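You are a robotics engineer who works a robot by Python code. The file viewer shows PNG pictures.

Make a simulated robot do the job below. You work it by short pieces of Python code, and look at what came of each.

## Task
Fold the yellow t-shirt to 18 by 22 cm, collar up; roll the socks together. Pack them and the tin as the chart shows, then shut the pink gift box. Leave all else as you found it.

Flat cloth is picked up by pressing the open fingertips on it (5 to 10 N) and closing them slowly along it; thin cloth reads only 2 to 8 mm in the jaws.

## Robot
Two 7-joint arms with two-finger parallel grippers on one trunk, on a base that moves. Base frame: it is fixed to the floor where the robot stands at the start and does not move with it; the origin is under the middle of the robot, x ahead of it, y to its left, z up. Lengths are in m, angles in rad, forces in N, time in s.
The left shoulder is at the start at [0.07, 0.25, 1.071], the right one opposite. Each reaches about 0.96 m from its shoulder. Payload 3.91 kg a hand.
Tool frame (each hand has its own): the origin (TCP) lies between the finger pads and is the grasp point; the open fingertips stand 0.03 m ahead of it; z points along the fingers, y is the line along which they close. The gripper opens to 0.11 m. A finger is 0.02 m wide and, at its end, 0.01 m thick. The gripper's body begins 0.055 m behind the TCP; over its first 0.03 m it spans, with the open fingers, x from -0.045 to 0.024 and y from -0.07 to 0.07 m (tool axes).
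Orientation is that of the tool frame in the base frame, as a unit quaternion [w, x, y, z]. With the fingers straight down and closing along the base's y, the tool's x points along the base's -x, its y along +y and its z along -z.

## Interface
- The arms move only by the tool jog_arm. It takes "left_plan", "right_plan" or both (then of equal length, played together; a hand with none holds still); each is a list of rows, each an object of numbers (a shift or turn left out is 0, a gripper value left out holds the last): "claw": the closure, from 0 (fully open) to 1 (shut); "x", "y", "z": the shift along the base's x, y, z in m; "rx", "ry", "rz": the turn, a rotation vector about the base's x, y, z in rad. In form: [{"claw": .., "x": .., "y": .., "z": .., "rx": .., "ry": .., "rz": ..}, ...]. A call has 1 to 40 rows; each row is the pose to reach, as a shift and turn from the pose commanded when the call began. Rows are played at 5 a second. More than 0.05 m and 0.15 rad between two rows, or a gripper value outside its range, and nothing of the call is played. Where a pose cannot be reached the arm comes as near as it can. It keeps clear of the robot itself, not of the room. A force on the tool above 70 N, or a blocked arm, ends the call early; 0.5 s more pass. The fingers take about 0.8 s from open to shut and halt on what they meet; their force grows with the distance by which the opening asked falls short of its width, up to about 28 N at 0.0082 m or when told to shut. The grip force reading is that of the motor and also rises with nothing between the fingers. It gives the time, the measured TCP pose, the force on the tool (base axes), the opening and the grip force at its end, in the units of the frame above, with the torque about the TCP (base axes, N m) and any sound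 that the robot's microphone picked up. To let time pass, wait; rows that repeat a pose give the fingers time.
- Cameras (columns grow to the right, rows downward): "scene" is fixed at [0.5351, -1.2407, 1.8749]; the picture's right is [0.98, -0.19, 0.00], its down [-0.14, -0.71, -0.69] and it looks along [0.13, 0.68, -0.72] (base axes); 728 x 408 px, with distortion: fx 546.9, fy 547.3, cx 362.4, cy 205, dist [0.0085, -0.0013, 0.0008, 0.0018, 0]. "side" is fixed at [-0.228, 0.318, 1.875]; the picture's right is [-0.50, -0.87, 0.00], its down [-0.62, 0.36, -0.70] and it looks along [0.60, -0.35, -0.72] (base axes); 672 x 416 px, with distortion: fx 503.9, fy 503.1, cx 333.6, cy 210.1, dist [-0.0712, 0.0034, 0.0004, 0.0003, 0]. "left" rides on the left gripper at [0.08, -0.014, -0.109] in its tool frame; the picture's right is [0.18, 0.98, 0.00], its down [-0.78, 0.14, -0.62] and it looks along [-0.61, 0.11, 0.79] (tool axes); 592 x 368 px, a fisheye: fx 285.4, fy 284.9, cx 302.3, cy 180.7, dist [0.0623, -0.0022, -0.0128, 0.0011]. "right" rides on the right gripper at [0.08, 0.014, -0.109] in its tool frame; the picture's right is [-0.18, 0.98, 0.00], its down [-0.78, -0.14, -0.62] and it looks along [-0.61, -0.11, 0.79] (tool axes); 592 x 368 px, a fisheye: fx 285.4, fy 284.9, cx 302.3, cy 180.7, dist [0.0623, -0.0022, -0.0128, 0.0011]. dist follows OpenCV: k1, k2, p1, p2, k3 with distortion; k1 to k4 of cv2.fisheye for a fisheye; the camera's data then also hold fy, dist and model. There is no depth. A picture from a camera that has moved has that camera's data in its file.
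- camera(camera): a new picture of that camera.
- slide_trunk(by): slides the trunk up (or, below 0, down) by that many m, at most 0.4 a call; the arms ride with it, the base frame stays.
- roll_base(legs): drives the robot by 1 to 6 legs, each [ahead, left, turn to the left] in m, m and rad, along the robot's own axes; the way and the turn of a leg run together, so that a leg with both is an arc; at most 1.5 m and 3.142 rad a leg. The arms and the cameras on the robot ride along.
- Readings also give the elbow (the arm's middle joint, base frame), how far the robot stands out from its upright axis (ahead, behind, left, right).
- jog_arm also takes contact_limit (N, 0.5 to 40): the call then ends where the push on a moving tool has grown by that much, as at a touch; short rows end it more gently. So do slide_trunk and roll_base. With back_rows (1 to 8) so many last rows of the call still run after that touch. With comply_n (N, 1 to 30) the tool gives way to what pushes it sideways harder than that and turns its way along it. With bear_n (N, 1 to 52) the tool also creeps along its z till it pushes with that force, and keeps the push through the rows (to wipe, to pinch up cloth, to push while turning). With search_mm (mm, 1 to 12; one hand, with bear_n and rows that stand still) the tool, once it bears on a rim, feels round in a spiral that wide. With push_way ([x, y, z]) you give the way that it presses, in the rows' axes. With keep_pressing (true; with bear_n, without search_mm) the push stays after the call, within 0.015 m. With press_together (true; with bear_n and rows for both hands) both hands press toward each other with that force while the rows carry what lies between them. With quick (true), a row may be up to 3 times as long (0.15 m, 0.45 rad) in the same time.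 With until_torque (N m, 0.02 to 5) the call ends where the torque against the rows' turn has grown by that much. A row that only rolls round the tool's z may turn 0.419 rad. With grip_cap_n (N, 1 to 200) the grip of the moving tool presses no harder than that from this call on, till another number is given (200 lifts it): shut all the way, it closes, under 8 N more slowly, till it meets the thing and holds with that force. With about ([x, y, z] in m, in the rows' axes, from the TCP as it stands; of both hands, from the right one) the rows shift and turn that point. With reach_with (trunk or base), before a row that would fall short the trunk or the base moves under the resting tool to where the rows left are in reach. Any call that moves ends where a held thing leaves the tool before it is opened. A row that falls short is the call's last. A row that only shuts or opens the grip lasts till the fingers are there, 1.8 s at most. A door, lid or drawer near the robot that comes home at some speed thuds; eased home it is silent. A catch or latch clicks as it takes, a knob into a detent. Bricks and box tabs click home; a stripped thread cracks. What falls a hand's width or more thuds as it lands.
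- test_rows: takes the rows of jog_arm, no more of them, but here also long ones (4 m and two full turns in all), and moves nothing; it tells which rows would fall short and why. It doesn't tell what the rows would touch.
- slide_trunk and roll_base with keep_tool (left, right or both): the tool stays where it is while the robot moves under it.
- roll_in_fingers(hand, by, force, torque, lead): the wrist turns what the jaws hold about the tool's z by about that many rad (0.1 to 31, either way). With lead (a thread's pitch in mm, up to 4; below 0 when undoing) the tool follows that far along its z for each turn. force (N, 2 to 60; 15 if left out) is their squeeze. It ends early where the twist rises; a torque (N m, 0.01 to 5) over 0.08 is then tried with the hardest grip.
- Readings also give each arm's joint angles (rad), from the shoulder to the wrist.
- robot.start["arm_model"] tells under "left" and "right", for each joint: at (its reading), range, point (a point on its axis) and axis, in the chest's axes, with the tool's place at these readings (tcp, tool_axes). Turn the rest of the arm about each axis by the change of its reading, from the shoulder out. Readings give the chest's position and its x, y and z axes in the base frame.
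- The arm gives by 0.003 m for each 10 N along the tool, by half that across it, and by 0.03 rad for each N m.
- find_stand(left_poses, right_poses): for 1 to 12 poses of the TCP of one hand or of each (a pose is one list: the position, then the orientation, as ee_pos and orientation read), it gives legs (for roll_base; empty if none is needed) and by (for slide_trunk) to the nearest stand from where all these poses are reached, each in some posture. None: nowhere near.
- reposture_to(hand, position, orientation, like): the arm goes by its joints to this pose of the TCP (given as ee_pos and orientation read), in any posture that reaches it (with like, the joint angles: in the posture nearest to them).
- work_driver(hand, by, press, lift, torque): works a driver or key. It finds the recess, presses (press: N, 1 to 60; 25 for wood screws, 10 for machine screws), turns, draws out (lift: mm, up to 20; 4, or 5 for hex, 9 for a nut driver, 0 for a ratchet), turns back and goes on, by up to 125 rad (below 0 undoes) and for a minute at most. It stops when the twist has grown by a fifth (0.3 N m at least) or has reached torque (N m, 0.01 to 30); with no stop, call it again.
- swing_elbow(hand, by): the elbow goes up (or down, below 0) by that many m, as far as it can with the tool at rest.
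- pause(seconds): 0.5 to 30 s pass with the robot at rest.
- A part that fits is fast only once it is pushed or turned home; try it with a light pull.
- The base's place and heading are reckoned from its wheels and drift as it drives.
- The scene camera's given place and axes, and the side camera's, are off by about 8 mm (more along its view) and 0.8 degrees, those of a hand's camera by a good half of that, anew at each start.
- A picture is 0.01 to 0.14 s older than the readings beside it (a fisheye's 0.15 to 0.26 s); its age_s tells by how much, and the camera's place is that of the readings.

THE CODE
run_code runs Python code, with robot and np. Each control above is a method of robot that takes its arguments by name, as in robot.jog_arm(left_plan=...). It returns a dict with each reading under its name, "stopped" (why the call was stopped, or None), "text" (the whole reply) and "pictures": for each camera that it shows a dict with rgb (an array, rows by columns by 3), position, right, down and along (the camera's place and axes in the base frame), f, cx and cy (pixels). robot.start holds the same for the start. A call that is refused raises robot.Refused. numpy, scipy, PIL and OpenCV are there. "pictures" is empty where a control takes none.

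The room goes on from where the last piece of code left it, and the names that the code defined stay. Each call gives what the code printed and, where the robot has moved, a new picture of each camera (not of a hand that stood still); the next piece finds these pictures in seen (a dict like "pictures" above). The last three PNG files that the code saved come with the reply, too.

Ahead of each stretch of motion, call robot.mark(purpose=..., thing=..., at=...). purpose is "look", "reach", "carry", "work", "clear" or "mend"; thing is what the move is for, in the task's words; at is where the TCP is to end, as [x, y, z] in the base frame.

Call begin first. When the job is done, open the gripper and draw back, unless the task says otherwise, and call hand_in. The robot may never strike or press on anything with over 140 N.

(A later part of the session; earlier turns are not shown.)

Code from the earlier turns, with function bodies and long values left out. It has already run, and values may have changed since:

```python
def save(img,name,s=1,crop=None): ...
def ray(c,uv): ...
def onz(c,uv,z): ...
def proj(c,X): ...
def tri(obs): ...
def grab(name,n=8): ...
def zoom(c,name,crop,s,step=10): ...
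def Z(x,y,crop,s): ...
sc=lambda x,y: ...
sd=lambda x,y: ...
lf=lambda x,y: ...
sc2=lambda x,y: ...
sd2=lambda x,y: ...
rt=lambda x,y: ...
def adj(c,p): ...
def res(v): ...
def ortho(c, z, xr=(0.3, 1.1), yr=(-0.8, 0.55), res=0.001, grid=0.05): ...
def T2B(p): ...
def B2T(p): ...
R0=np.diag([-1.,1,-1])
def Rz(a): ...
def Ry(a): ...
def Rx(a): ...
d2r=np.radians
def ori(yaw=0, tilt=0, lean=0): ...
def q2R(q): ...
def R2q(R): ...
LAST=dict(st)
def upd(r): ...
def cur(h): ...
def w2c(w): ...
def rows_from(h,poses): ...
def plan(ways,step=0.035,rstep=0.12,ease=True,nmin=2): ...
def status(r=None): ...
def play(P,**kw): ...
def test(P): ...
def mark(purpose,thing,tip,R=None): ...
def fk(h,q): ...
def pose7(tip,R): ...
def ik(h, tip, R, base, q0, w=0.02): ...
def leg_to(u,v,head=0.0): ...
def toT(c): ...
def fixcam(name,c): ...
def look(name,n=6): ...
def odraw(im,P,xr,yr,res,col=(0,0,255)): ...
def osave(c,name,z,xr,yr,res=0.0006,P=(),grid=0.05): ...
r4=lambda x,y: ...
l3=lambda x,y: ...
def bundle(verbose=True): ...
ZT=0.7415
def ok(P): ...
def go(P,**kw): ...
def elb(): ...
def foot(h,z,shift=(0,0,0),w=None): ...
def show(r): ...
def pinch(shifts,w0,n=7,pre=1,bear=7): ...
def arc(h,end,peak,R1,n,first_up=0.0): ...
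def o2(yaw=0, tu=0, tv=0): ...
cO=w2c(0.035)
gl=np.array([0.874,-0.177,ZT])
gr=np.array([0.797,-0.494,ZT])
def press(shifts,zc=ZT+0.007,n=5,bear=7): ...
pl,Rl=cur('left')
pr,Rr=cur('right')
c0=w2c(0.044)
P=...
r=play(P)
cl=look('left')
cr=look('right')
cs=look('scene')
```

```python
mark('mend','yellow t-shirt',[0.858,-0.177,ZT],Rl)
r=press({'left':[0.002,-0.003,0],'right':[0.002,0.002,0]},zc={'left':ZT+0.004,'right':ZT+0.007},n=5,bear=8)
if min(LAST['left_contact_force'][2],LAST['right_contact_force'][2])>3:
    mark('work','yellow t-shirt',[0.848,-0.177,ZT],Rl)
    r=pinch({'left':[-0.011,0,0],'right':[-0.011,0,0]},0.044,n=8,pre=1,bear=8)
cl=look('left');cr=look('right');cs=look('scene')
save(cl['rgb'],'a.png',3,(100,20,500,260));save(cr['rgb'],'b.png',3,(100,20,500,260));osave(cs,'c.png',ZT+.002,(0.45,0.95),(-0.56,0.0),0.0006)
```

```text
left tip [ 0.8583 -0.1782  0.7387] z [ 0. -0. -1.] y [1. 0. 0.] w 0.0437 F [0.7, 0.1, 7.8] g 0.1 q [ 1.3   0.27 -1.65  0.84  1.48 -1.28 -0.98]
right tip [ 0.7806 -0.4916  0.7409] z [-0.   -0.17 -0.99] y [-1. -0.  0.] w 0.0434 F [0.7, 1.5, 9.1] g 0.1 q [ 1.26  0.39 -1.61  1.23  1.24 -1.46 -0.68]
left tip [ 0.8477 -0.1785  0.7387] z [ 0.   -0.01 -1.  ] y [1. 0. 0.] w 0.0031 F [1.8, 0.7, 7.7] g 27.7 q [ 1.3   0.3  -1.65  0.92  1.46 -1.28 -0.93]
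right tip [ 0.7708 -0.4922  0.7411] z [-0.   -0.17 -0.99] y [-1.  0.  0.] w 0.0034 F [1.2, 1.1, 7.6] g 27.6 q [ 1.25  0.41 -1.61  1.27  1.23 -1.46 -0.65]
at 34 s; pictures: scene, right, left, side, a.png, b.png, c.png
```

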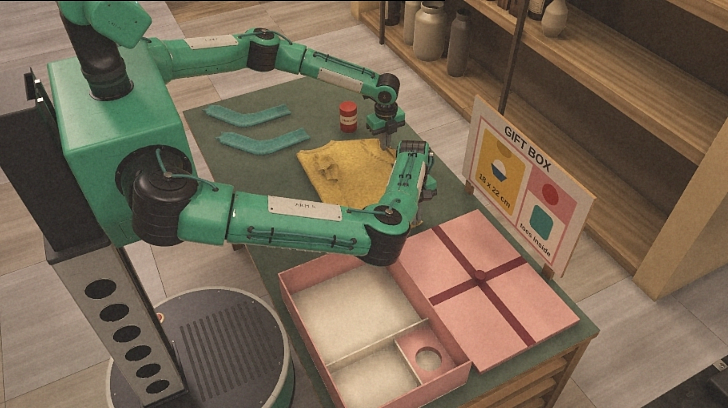

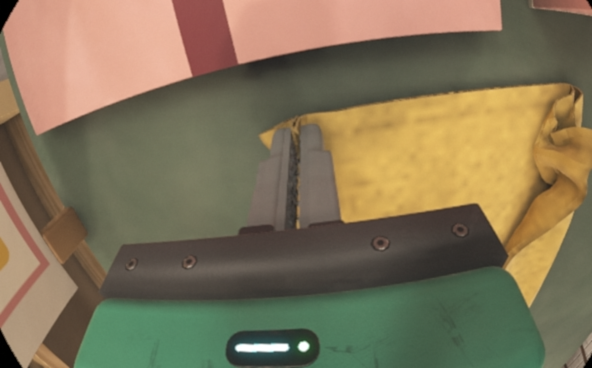

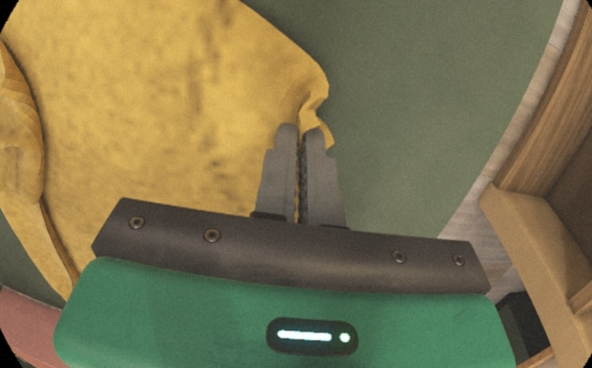

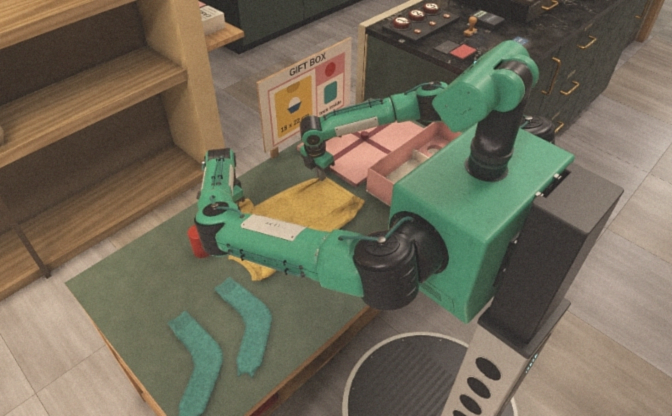

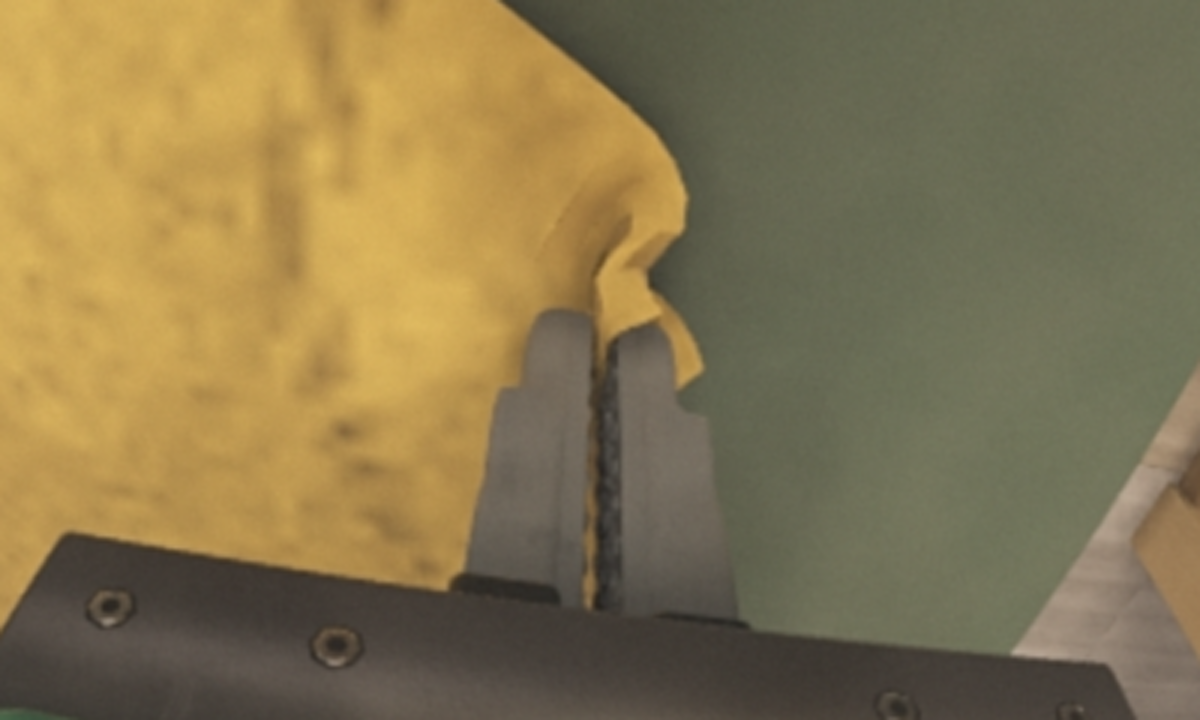

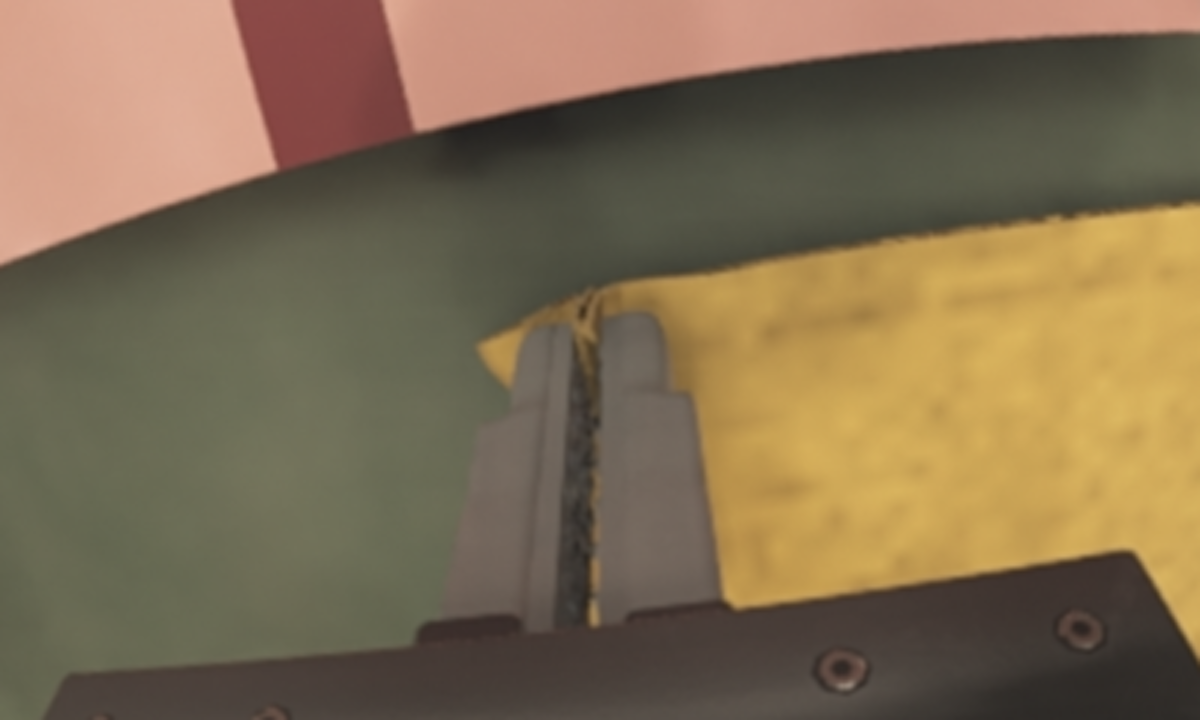

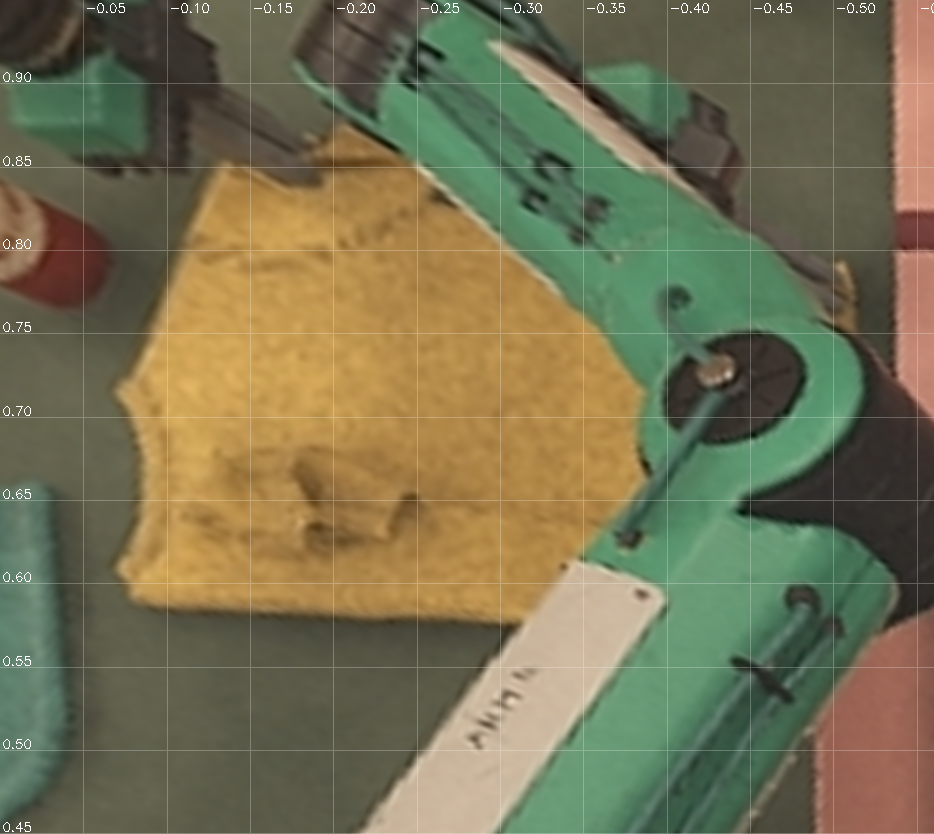

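```python
P={'left':arc('left',[0.684,-0.180,ZT+0.022],0.058,o2(-90,38,0),14),'right':arc('right',[0.728,-0.492,ZT+0.016],0.014,o2(90,34,-18),14)}
mark('work','yellow t-shirt',[0.684,-0.18,ZT+0.022],o2(-90,38,0))
r=go(P);status(r);elb()
if r:
    cl=look('left');cr=look('right');cs=look('scene');cd=look('side')
    osave(cl,'a.png',ZT+.003,(0.5,0.87),(-0.56,0.0),0.0005);osave(cr,'b.png',ZT+.003,(0.5,0.87),(-0.56,0.0),0.0005);osave(cs,'c.png',ZT+.002,(0.5,0.87),(-0.56,0.0),0.0005)
```

```text
> left joints allow a turn about the tool's z of: [3.665, -4.363]
  > right joints allow a turn about the tool's z of: [4.189, -3.491]
left tip [ 0.6823 -0.1794  0.7593] z [ 0.61  0.   -0.79] y [0.79 0.   0.61] w 0.0031 F [0.4, 0.0, 0.0] g 27.7 q [ 1.22  0.7  -1.83  2.    0.4  -1.23  0.08]
right tip [ 0.7263 -0.492   0.7539] z [ 0.53 -0.31 -0.79] y [-0.83 -0.01 -0.56] w 0.0034 F [0.0, 0.2, 0.5] g 28.3 q [ 1.23  0.51 -1.78  1.77  0.55 -1.51 -0.02]
elbows [0.4721 0.1637 1.0571] [ 0.5106 -0.759   1.0471] chest z 1.1711
at 38 s; pictures: scene, right, left, side, a.png, b.png, c.png
```

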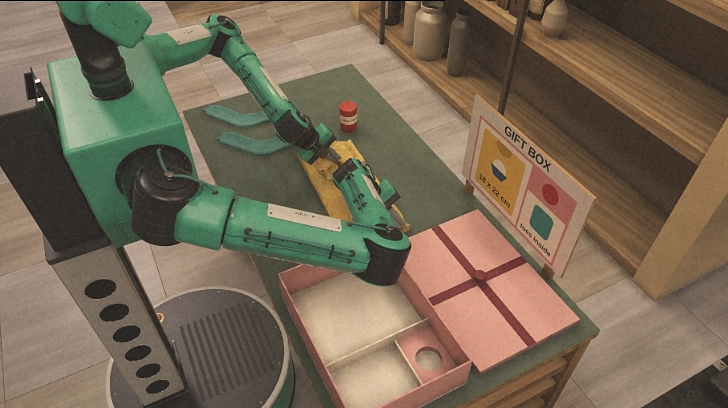

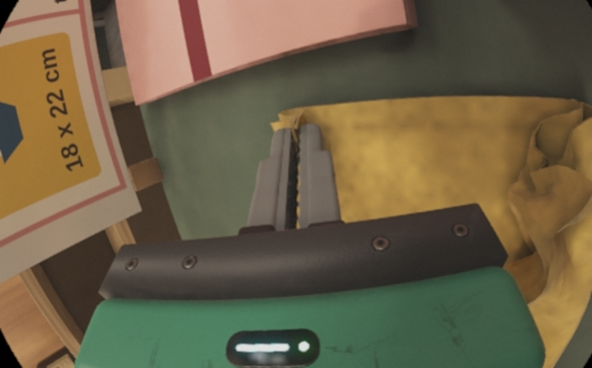

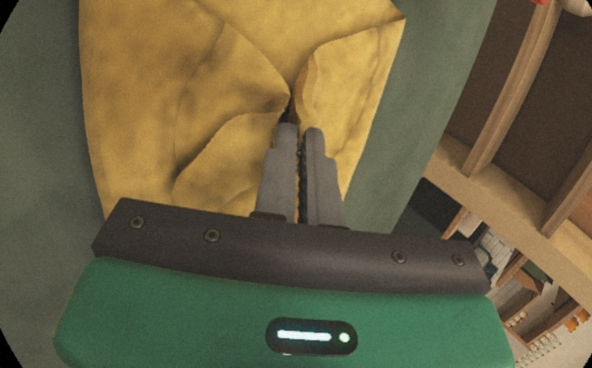

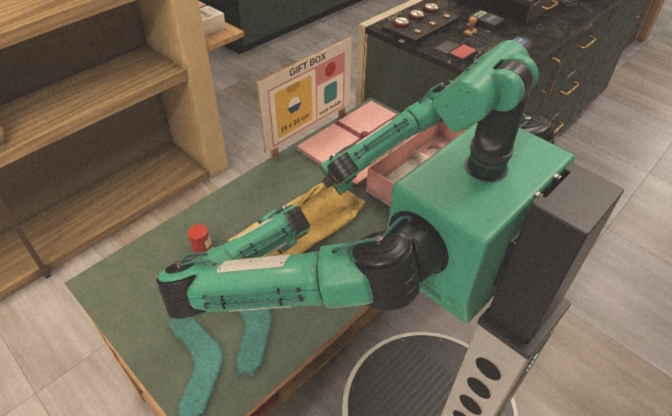

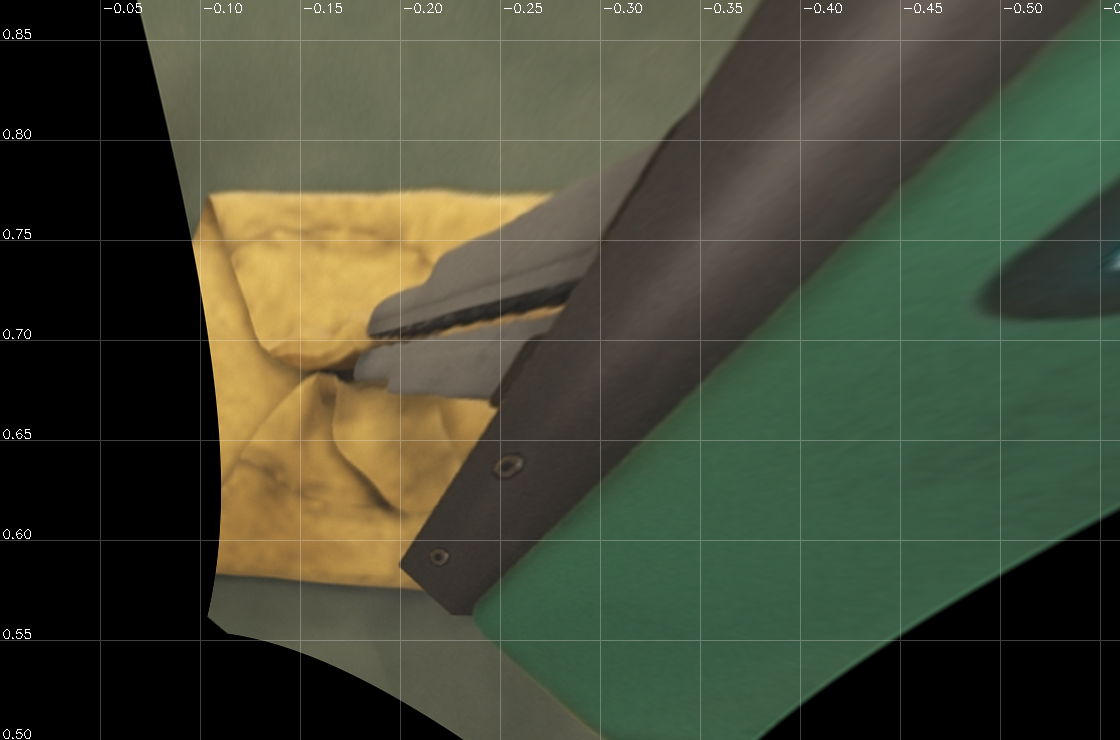

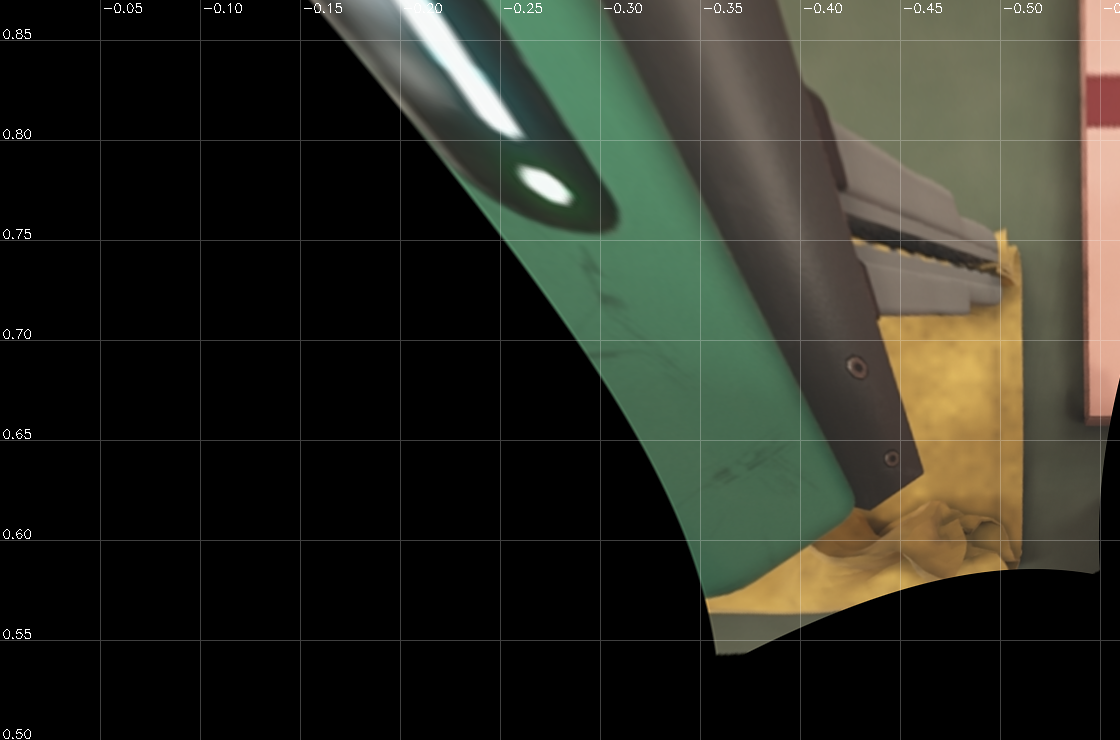

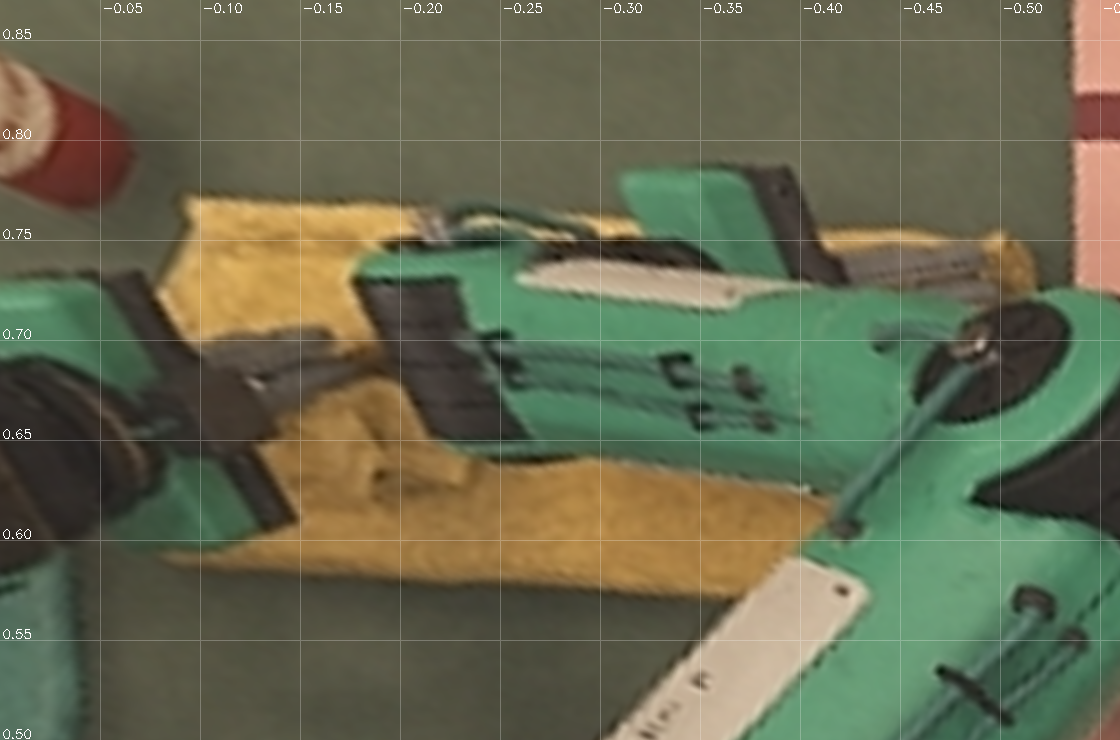

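```python
pl,Rl=cur('left');pr,Rr=cur('right');cO=w2c(0.03)
P={'left':[(pl+[-0.008,0,0.001],Rl,1.0),(pl+[-0.016,0,0.002],Rl,1.0),(pl+[-0.020,0,0.008],Rl,cO),(pl+[-0.024,0,0.013],Rl,cO),(pl+[-0.028,0,0.017],Rl,cO)],
   'right':[(pr+[-0.006,0,0.001],Rr,1.0),(pr+[-0.012,0,0.001],Rr,1.0),(pr+[-0.016,0,0.007],Rr,cO),(pr+[-0.020,0,0.012],Rr,cO),(pr+[-0.024,0,0.016],Rr,cO)]}
mark('clear','yellow t-shirt',pl+[-0.028,0,0.017],Rl)
r=play(P);show(r);status(r)
Rl=o2(-180,10,0);Rr=o2(0,22,0);c0=w2c(0.044)
P=plan({'left':[([0.65,-0.175,ZT+0.075],o2(-100,28),cO),([0.70,-0.15,ZT+0.09],o2(-145,15),c0),([0.742,-0.135,ZT+0.06],Rl,c0)],
        'right':[([0.675,-0.47,ZT+0.07],o2(80,28,-12),cO),([0.62,-0.32,ZT+0.09],o2(35,22,0),c0),([0.585,-0.125,ZT+0.06],Rr,c0)]},step=0.04,rstep=0.135)
mark('reach','yellow t-shirt',[0.742,-0.135,ZT+0.06],Rl)
r=go(P);status(r);elb()
cl=look('left');cr=look('right');cs=look('scene')
osave(cl,'a.png',ZT+.003,(0.55,0.85),(-0.35,0.02),0.0004,P=foot('left',ZT),grid=0.02)
osave(cr,'b.png',ZT+.003,(0.52,0.82),(-0.35,0.02),0.0004,P=foot('right',ZT),grid=0.02)
osave(cs,'c.png',ZT+.002,(0.5,0.87),(-0.56,0.0),0.0005)
```

```text
left tip [ 0.6543 -0.1793  0.7772] z [ 0.61  0.   -0.79] y [0.79 0.   0.61] w 0.0302 F [0.4, 0.4, 0.3] g 0.1 q [ 1.22  0.73 -1.83  2.1   0.39 -1.3   0.1 ]
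right tip [ 0.7025 -0.4923  0.7693] z [ 0.53 -0.31 -0.79] y [-0.83 -0.01 -0.56] w 0.0304 F [0.2, -0.1, -0.1] g 0.1 q [ 1.23  0.54 -1.78  1.86  0.56 -1.57  0.01]
  > left joints allow a turn about the tool's z of: [0.873, -5.236]
  > right joints allow a turn about the tool's z of: [1.047, -4.887]
left tip [ 0.742  -0.1348  0.8008] z [ 0.18 -0.   -0.98] y [-0.01 -1.   -0.  ] w 0.0432 F [0.2, 0.0, -0.2] g 0.0 q [ 1.57  0.65 -1.96  1.66  1.36 -1.09 -2.05]
right tip [ 0.5849 -0.125   0.8011] z [ 0.37 -0.   -0.93] y [ 0.  1. -0.] w 0.0445 F [-0.1, -0.1, -0.2] g 0.2 q [ 0.92 -0.19 -1.39  1.52  0.5  -1.78  1.49]
elbows [0.5053 0.1462 1.163 ] [ 0.4858 -0.4865  0.937 ] chest z 1.1706
at 43 s; pictures: scene, right, left, side, a.png, b.png, c.png
```

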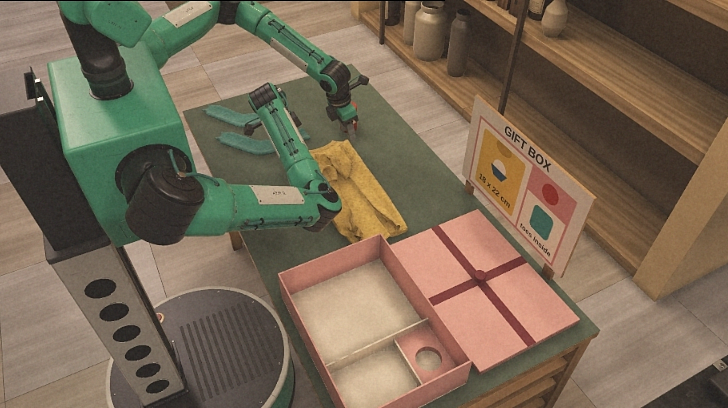

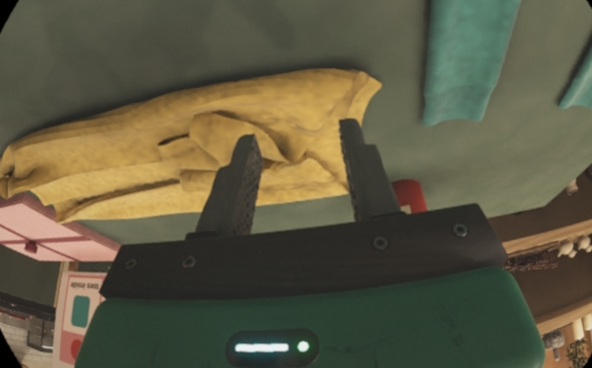

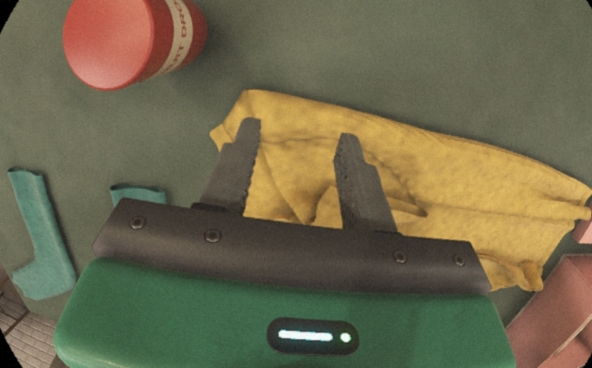

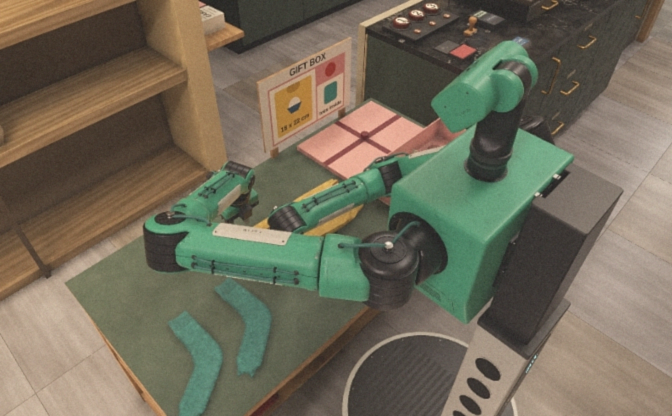

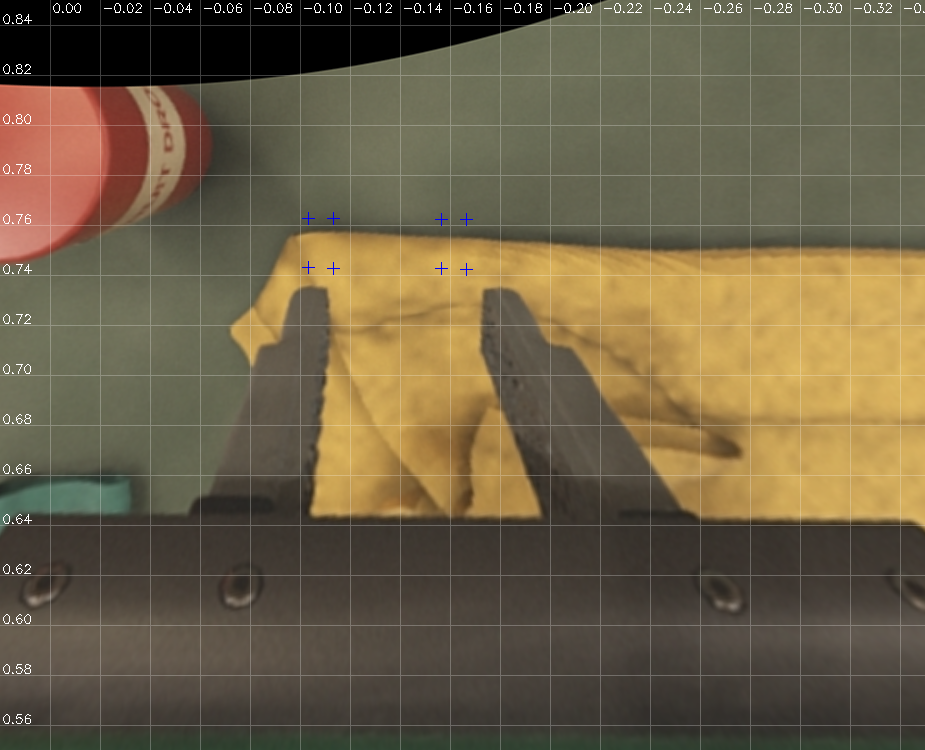

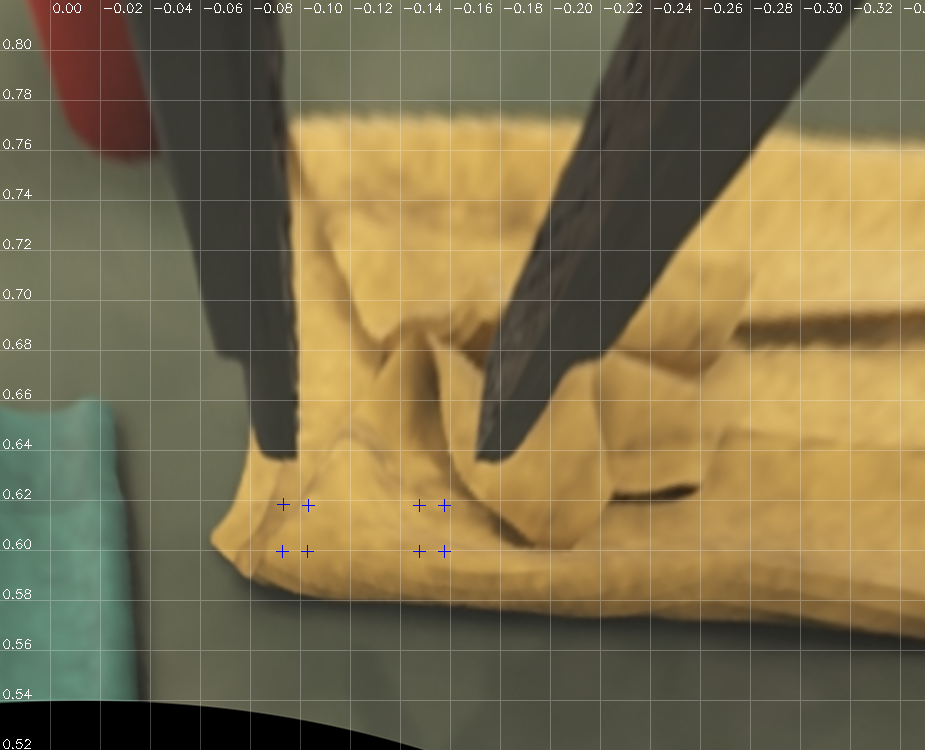

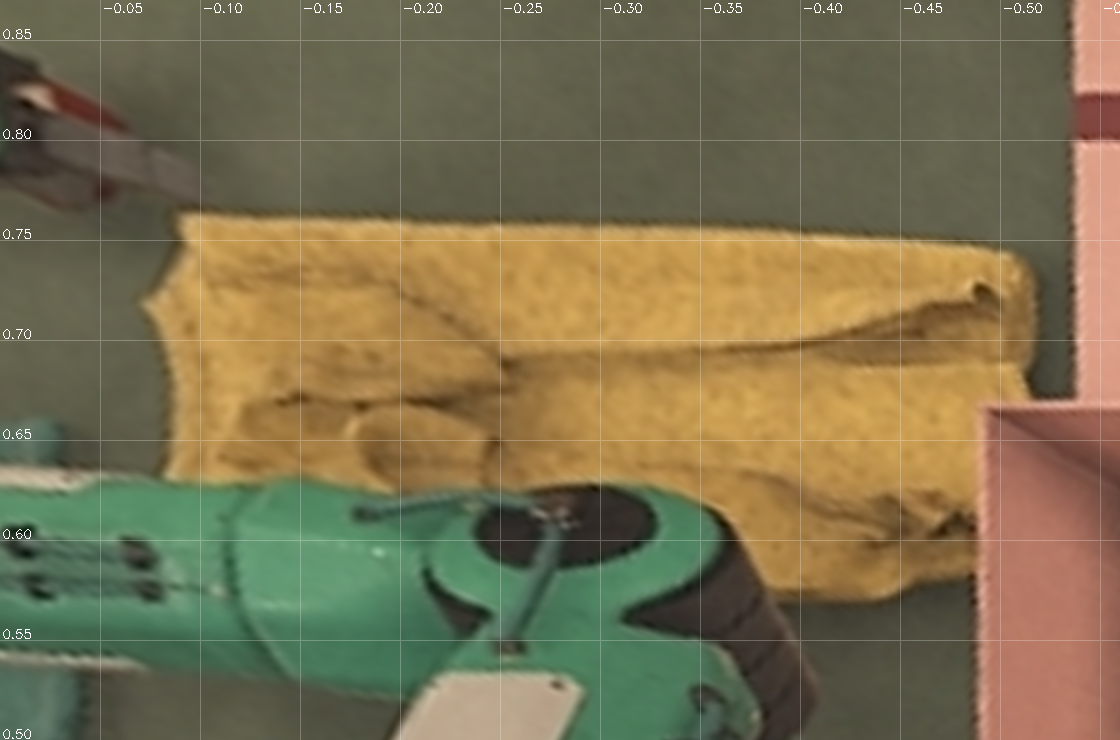

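```python
mark('reach','yellow t-shirt',[0.603,-0.118,ZT],Rr)
r=upd(robot.swing_elbow(hand='right',by=0.08));show(r);elb()
gl=np.array([0.747,-0.128,ZT]);gr=np.array([0.604,-0.118,ZT]);Rl=o2(-180,9,0);Rr=o2(0,16,0)
P=plan({'left':[(gl-Rl[:,2]*0.018,Rl,c0)],'right':[(gr-Rr[:,2]*0.02,Rr,c0)]},step=0.025)
r=go(P);status(r);elb()
if r:
    r=press({'left':[0,0,0],'right':[0,0,0]},zc={'left':ZT+0.006,'right':ZT+0.009},n=5,bear=8)
cl=look('left');cr=look('right')
save(cl['rgb'],'a.png',3,(100,20,500,260));save(cr['rgb'],'b.png',3,(100,20,500,260))
```

```text
elbows [0.5064 0.1458 1.1649] [ 0.535  -0.492   1.0189] chest z 1.1699
  > left joints allow a turn about the tool's z of: [0.873, -5.236]
  > right joints allow a turn about the tool's z of: [1.745, -4.712]
left tip [ 0.7445 -0.1282  0.759 ] z [ 0.15 -0.   -0.99] y [ 0. -1.  0.] w 0.0432 F [0.2, 0.2, 0.1] g 0.1 q [ 1.51  0.63 -1.98  1.59  1.35 -1.04 -2.08]
right tip [ 0.5988 -0.1185  0.7606] z [ 0.27  0.   -0.96] y [0. 1. 0.] w 0.0445 F [0.0, -0.1, 0.2] g 0.0 q [ 1.13 -0.18 -1.63  1.38  0.85 -1.52  1.61]
elbows [0.5089 0.14   1.1409] [ 0.5261 -0.4864  1.0022] chest z 1.1706
left tip [ 0.7475 -0.1292  0.742 ] z [ 0.15 -0.01 -0.99] y [ 0.   -1.    0.01] w 0.0429 F [-0.6, 1.2, 7.7] g 0.1 q [ 1.47  0.61 -1.98  1.55  1.34 -1.01 -2.09]
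right tip [ 0.6033 -0.1182  0.7456] z [ 0.28  0.   -0.96] y [0. 1. 0.] w 0.0442 F [0.2, -1.0, 8.4] g 0.0 q [ 1.1  -0.19 -1.64  1.34  0.84 -1.49  1.59]
at 47 s; pictures: scene, right, left, side, a.png, b.png
```

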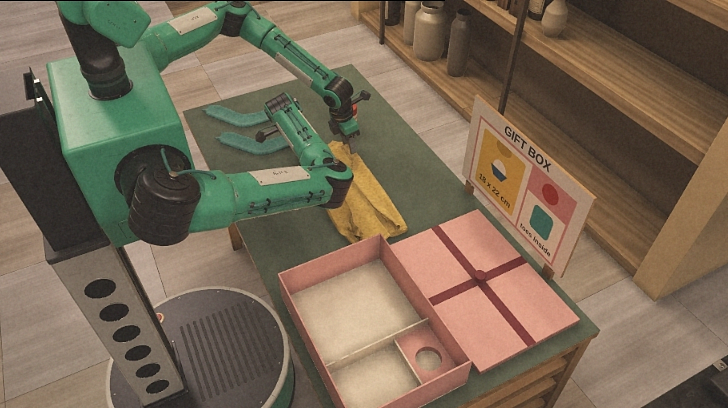

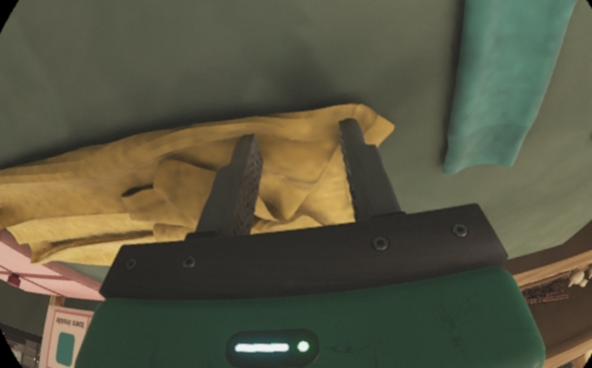

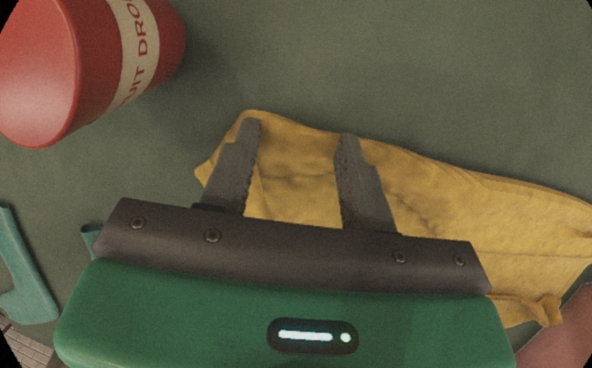

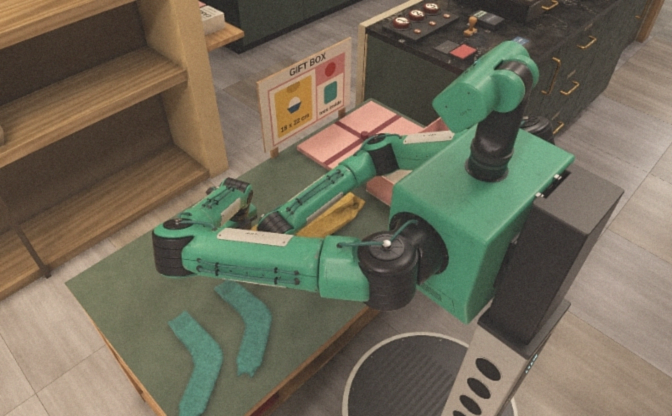

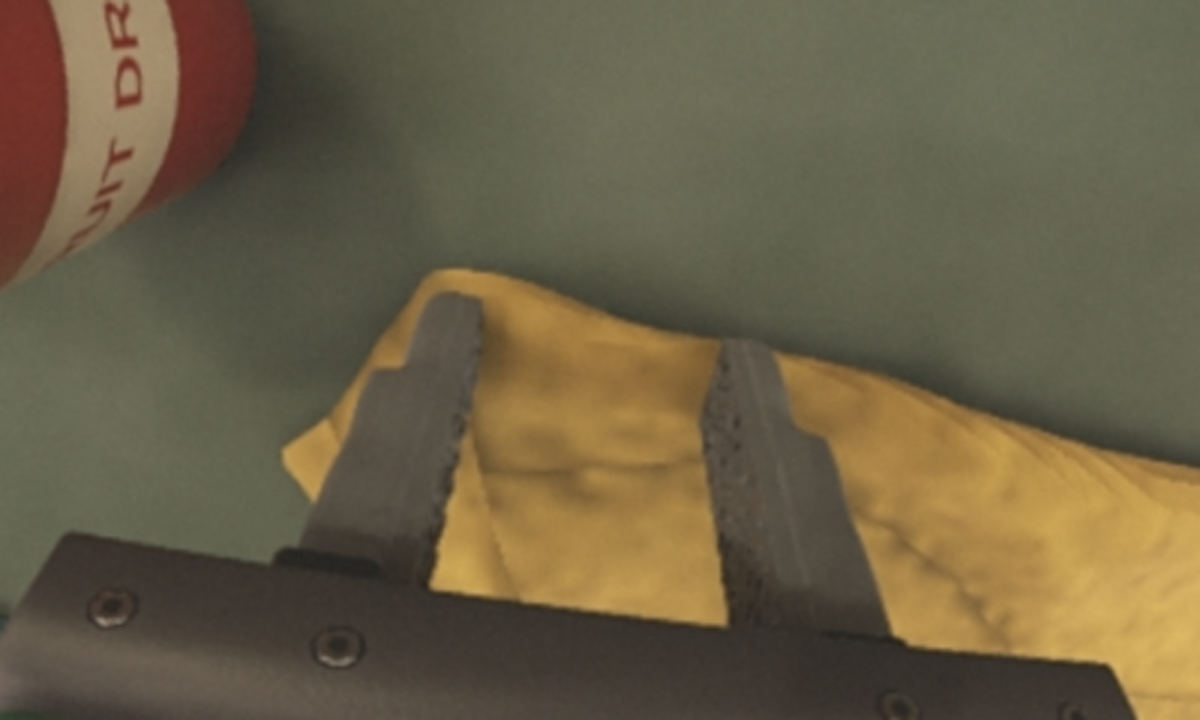

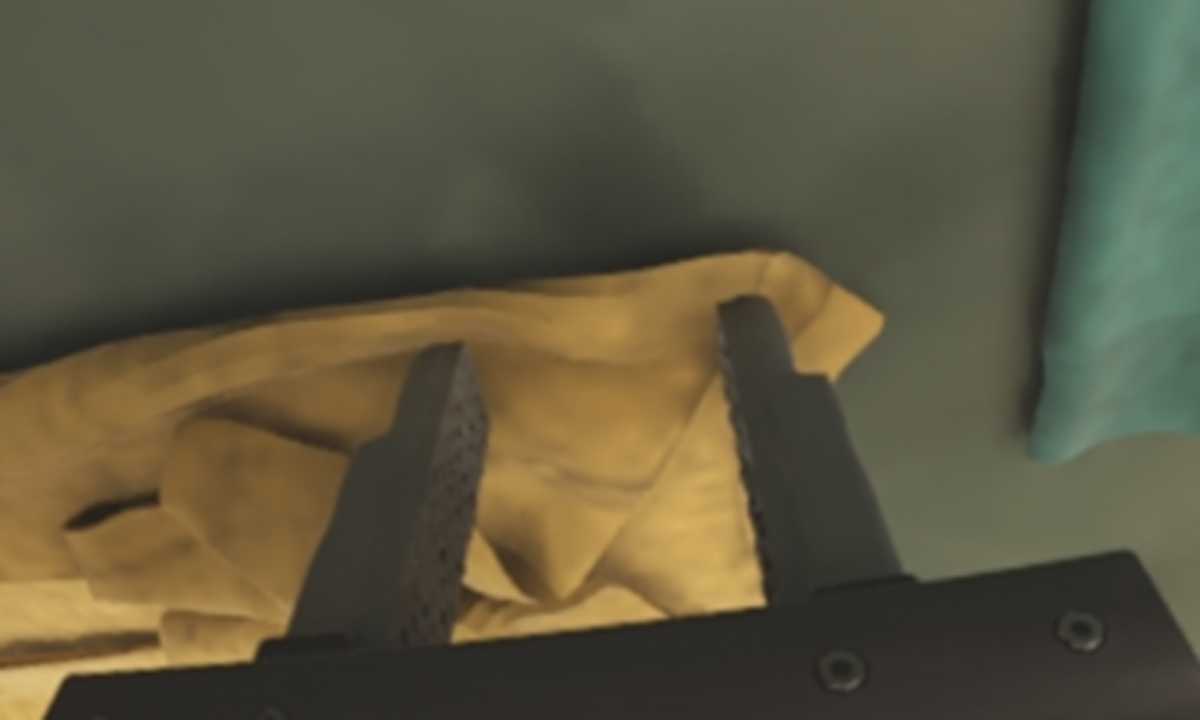

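```python
mark('work','yellow t-shirt',gr,Rr)
r=pinch({'left':[0,-0.003,0],'right':[0,-0.003,0]},0.044,n=8,pre=0,bear=8)
cl=look('left');cr=look('right');cs=look('scene')
save(cl['rgb'],'a.png',3,(100,20,500,260));save(cr['rgb'],'b.png',3,(100,20,500,260));osave(cs,'c.png',ZT+.002,(0.5,0.87),(-0.56,0.0),0.0005)
```

```text
left tip [ 0.7483 -0.1322  0.7423] z [ 0.16 -0.01 -0.99] y [ 0.   -1.    0.01] w 0.0068 F [0.7, 0.7, 6.9] g 4.7 q [ 1.47  0.61 -1.97  1.55  1.33 -1.02 -2.08]
right tip [ 0.6042 -0.1202  0.7454] z [ 0.28  0.   -0.96] y [0. 1. 0.] w 0.0075 F [-0.6, 0.9, 8.7] g 9.5 q [ 1.1  -0.18 -1.64  1.35  0.84 -1.49  1.59]
at 55 s; pictures: scene, right, left, side, a.png, b.png, c.png
```

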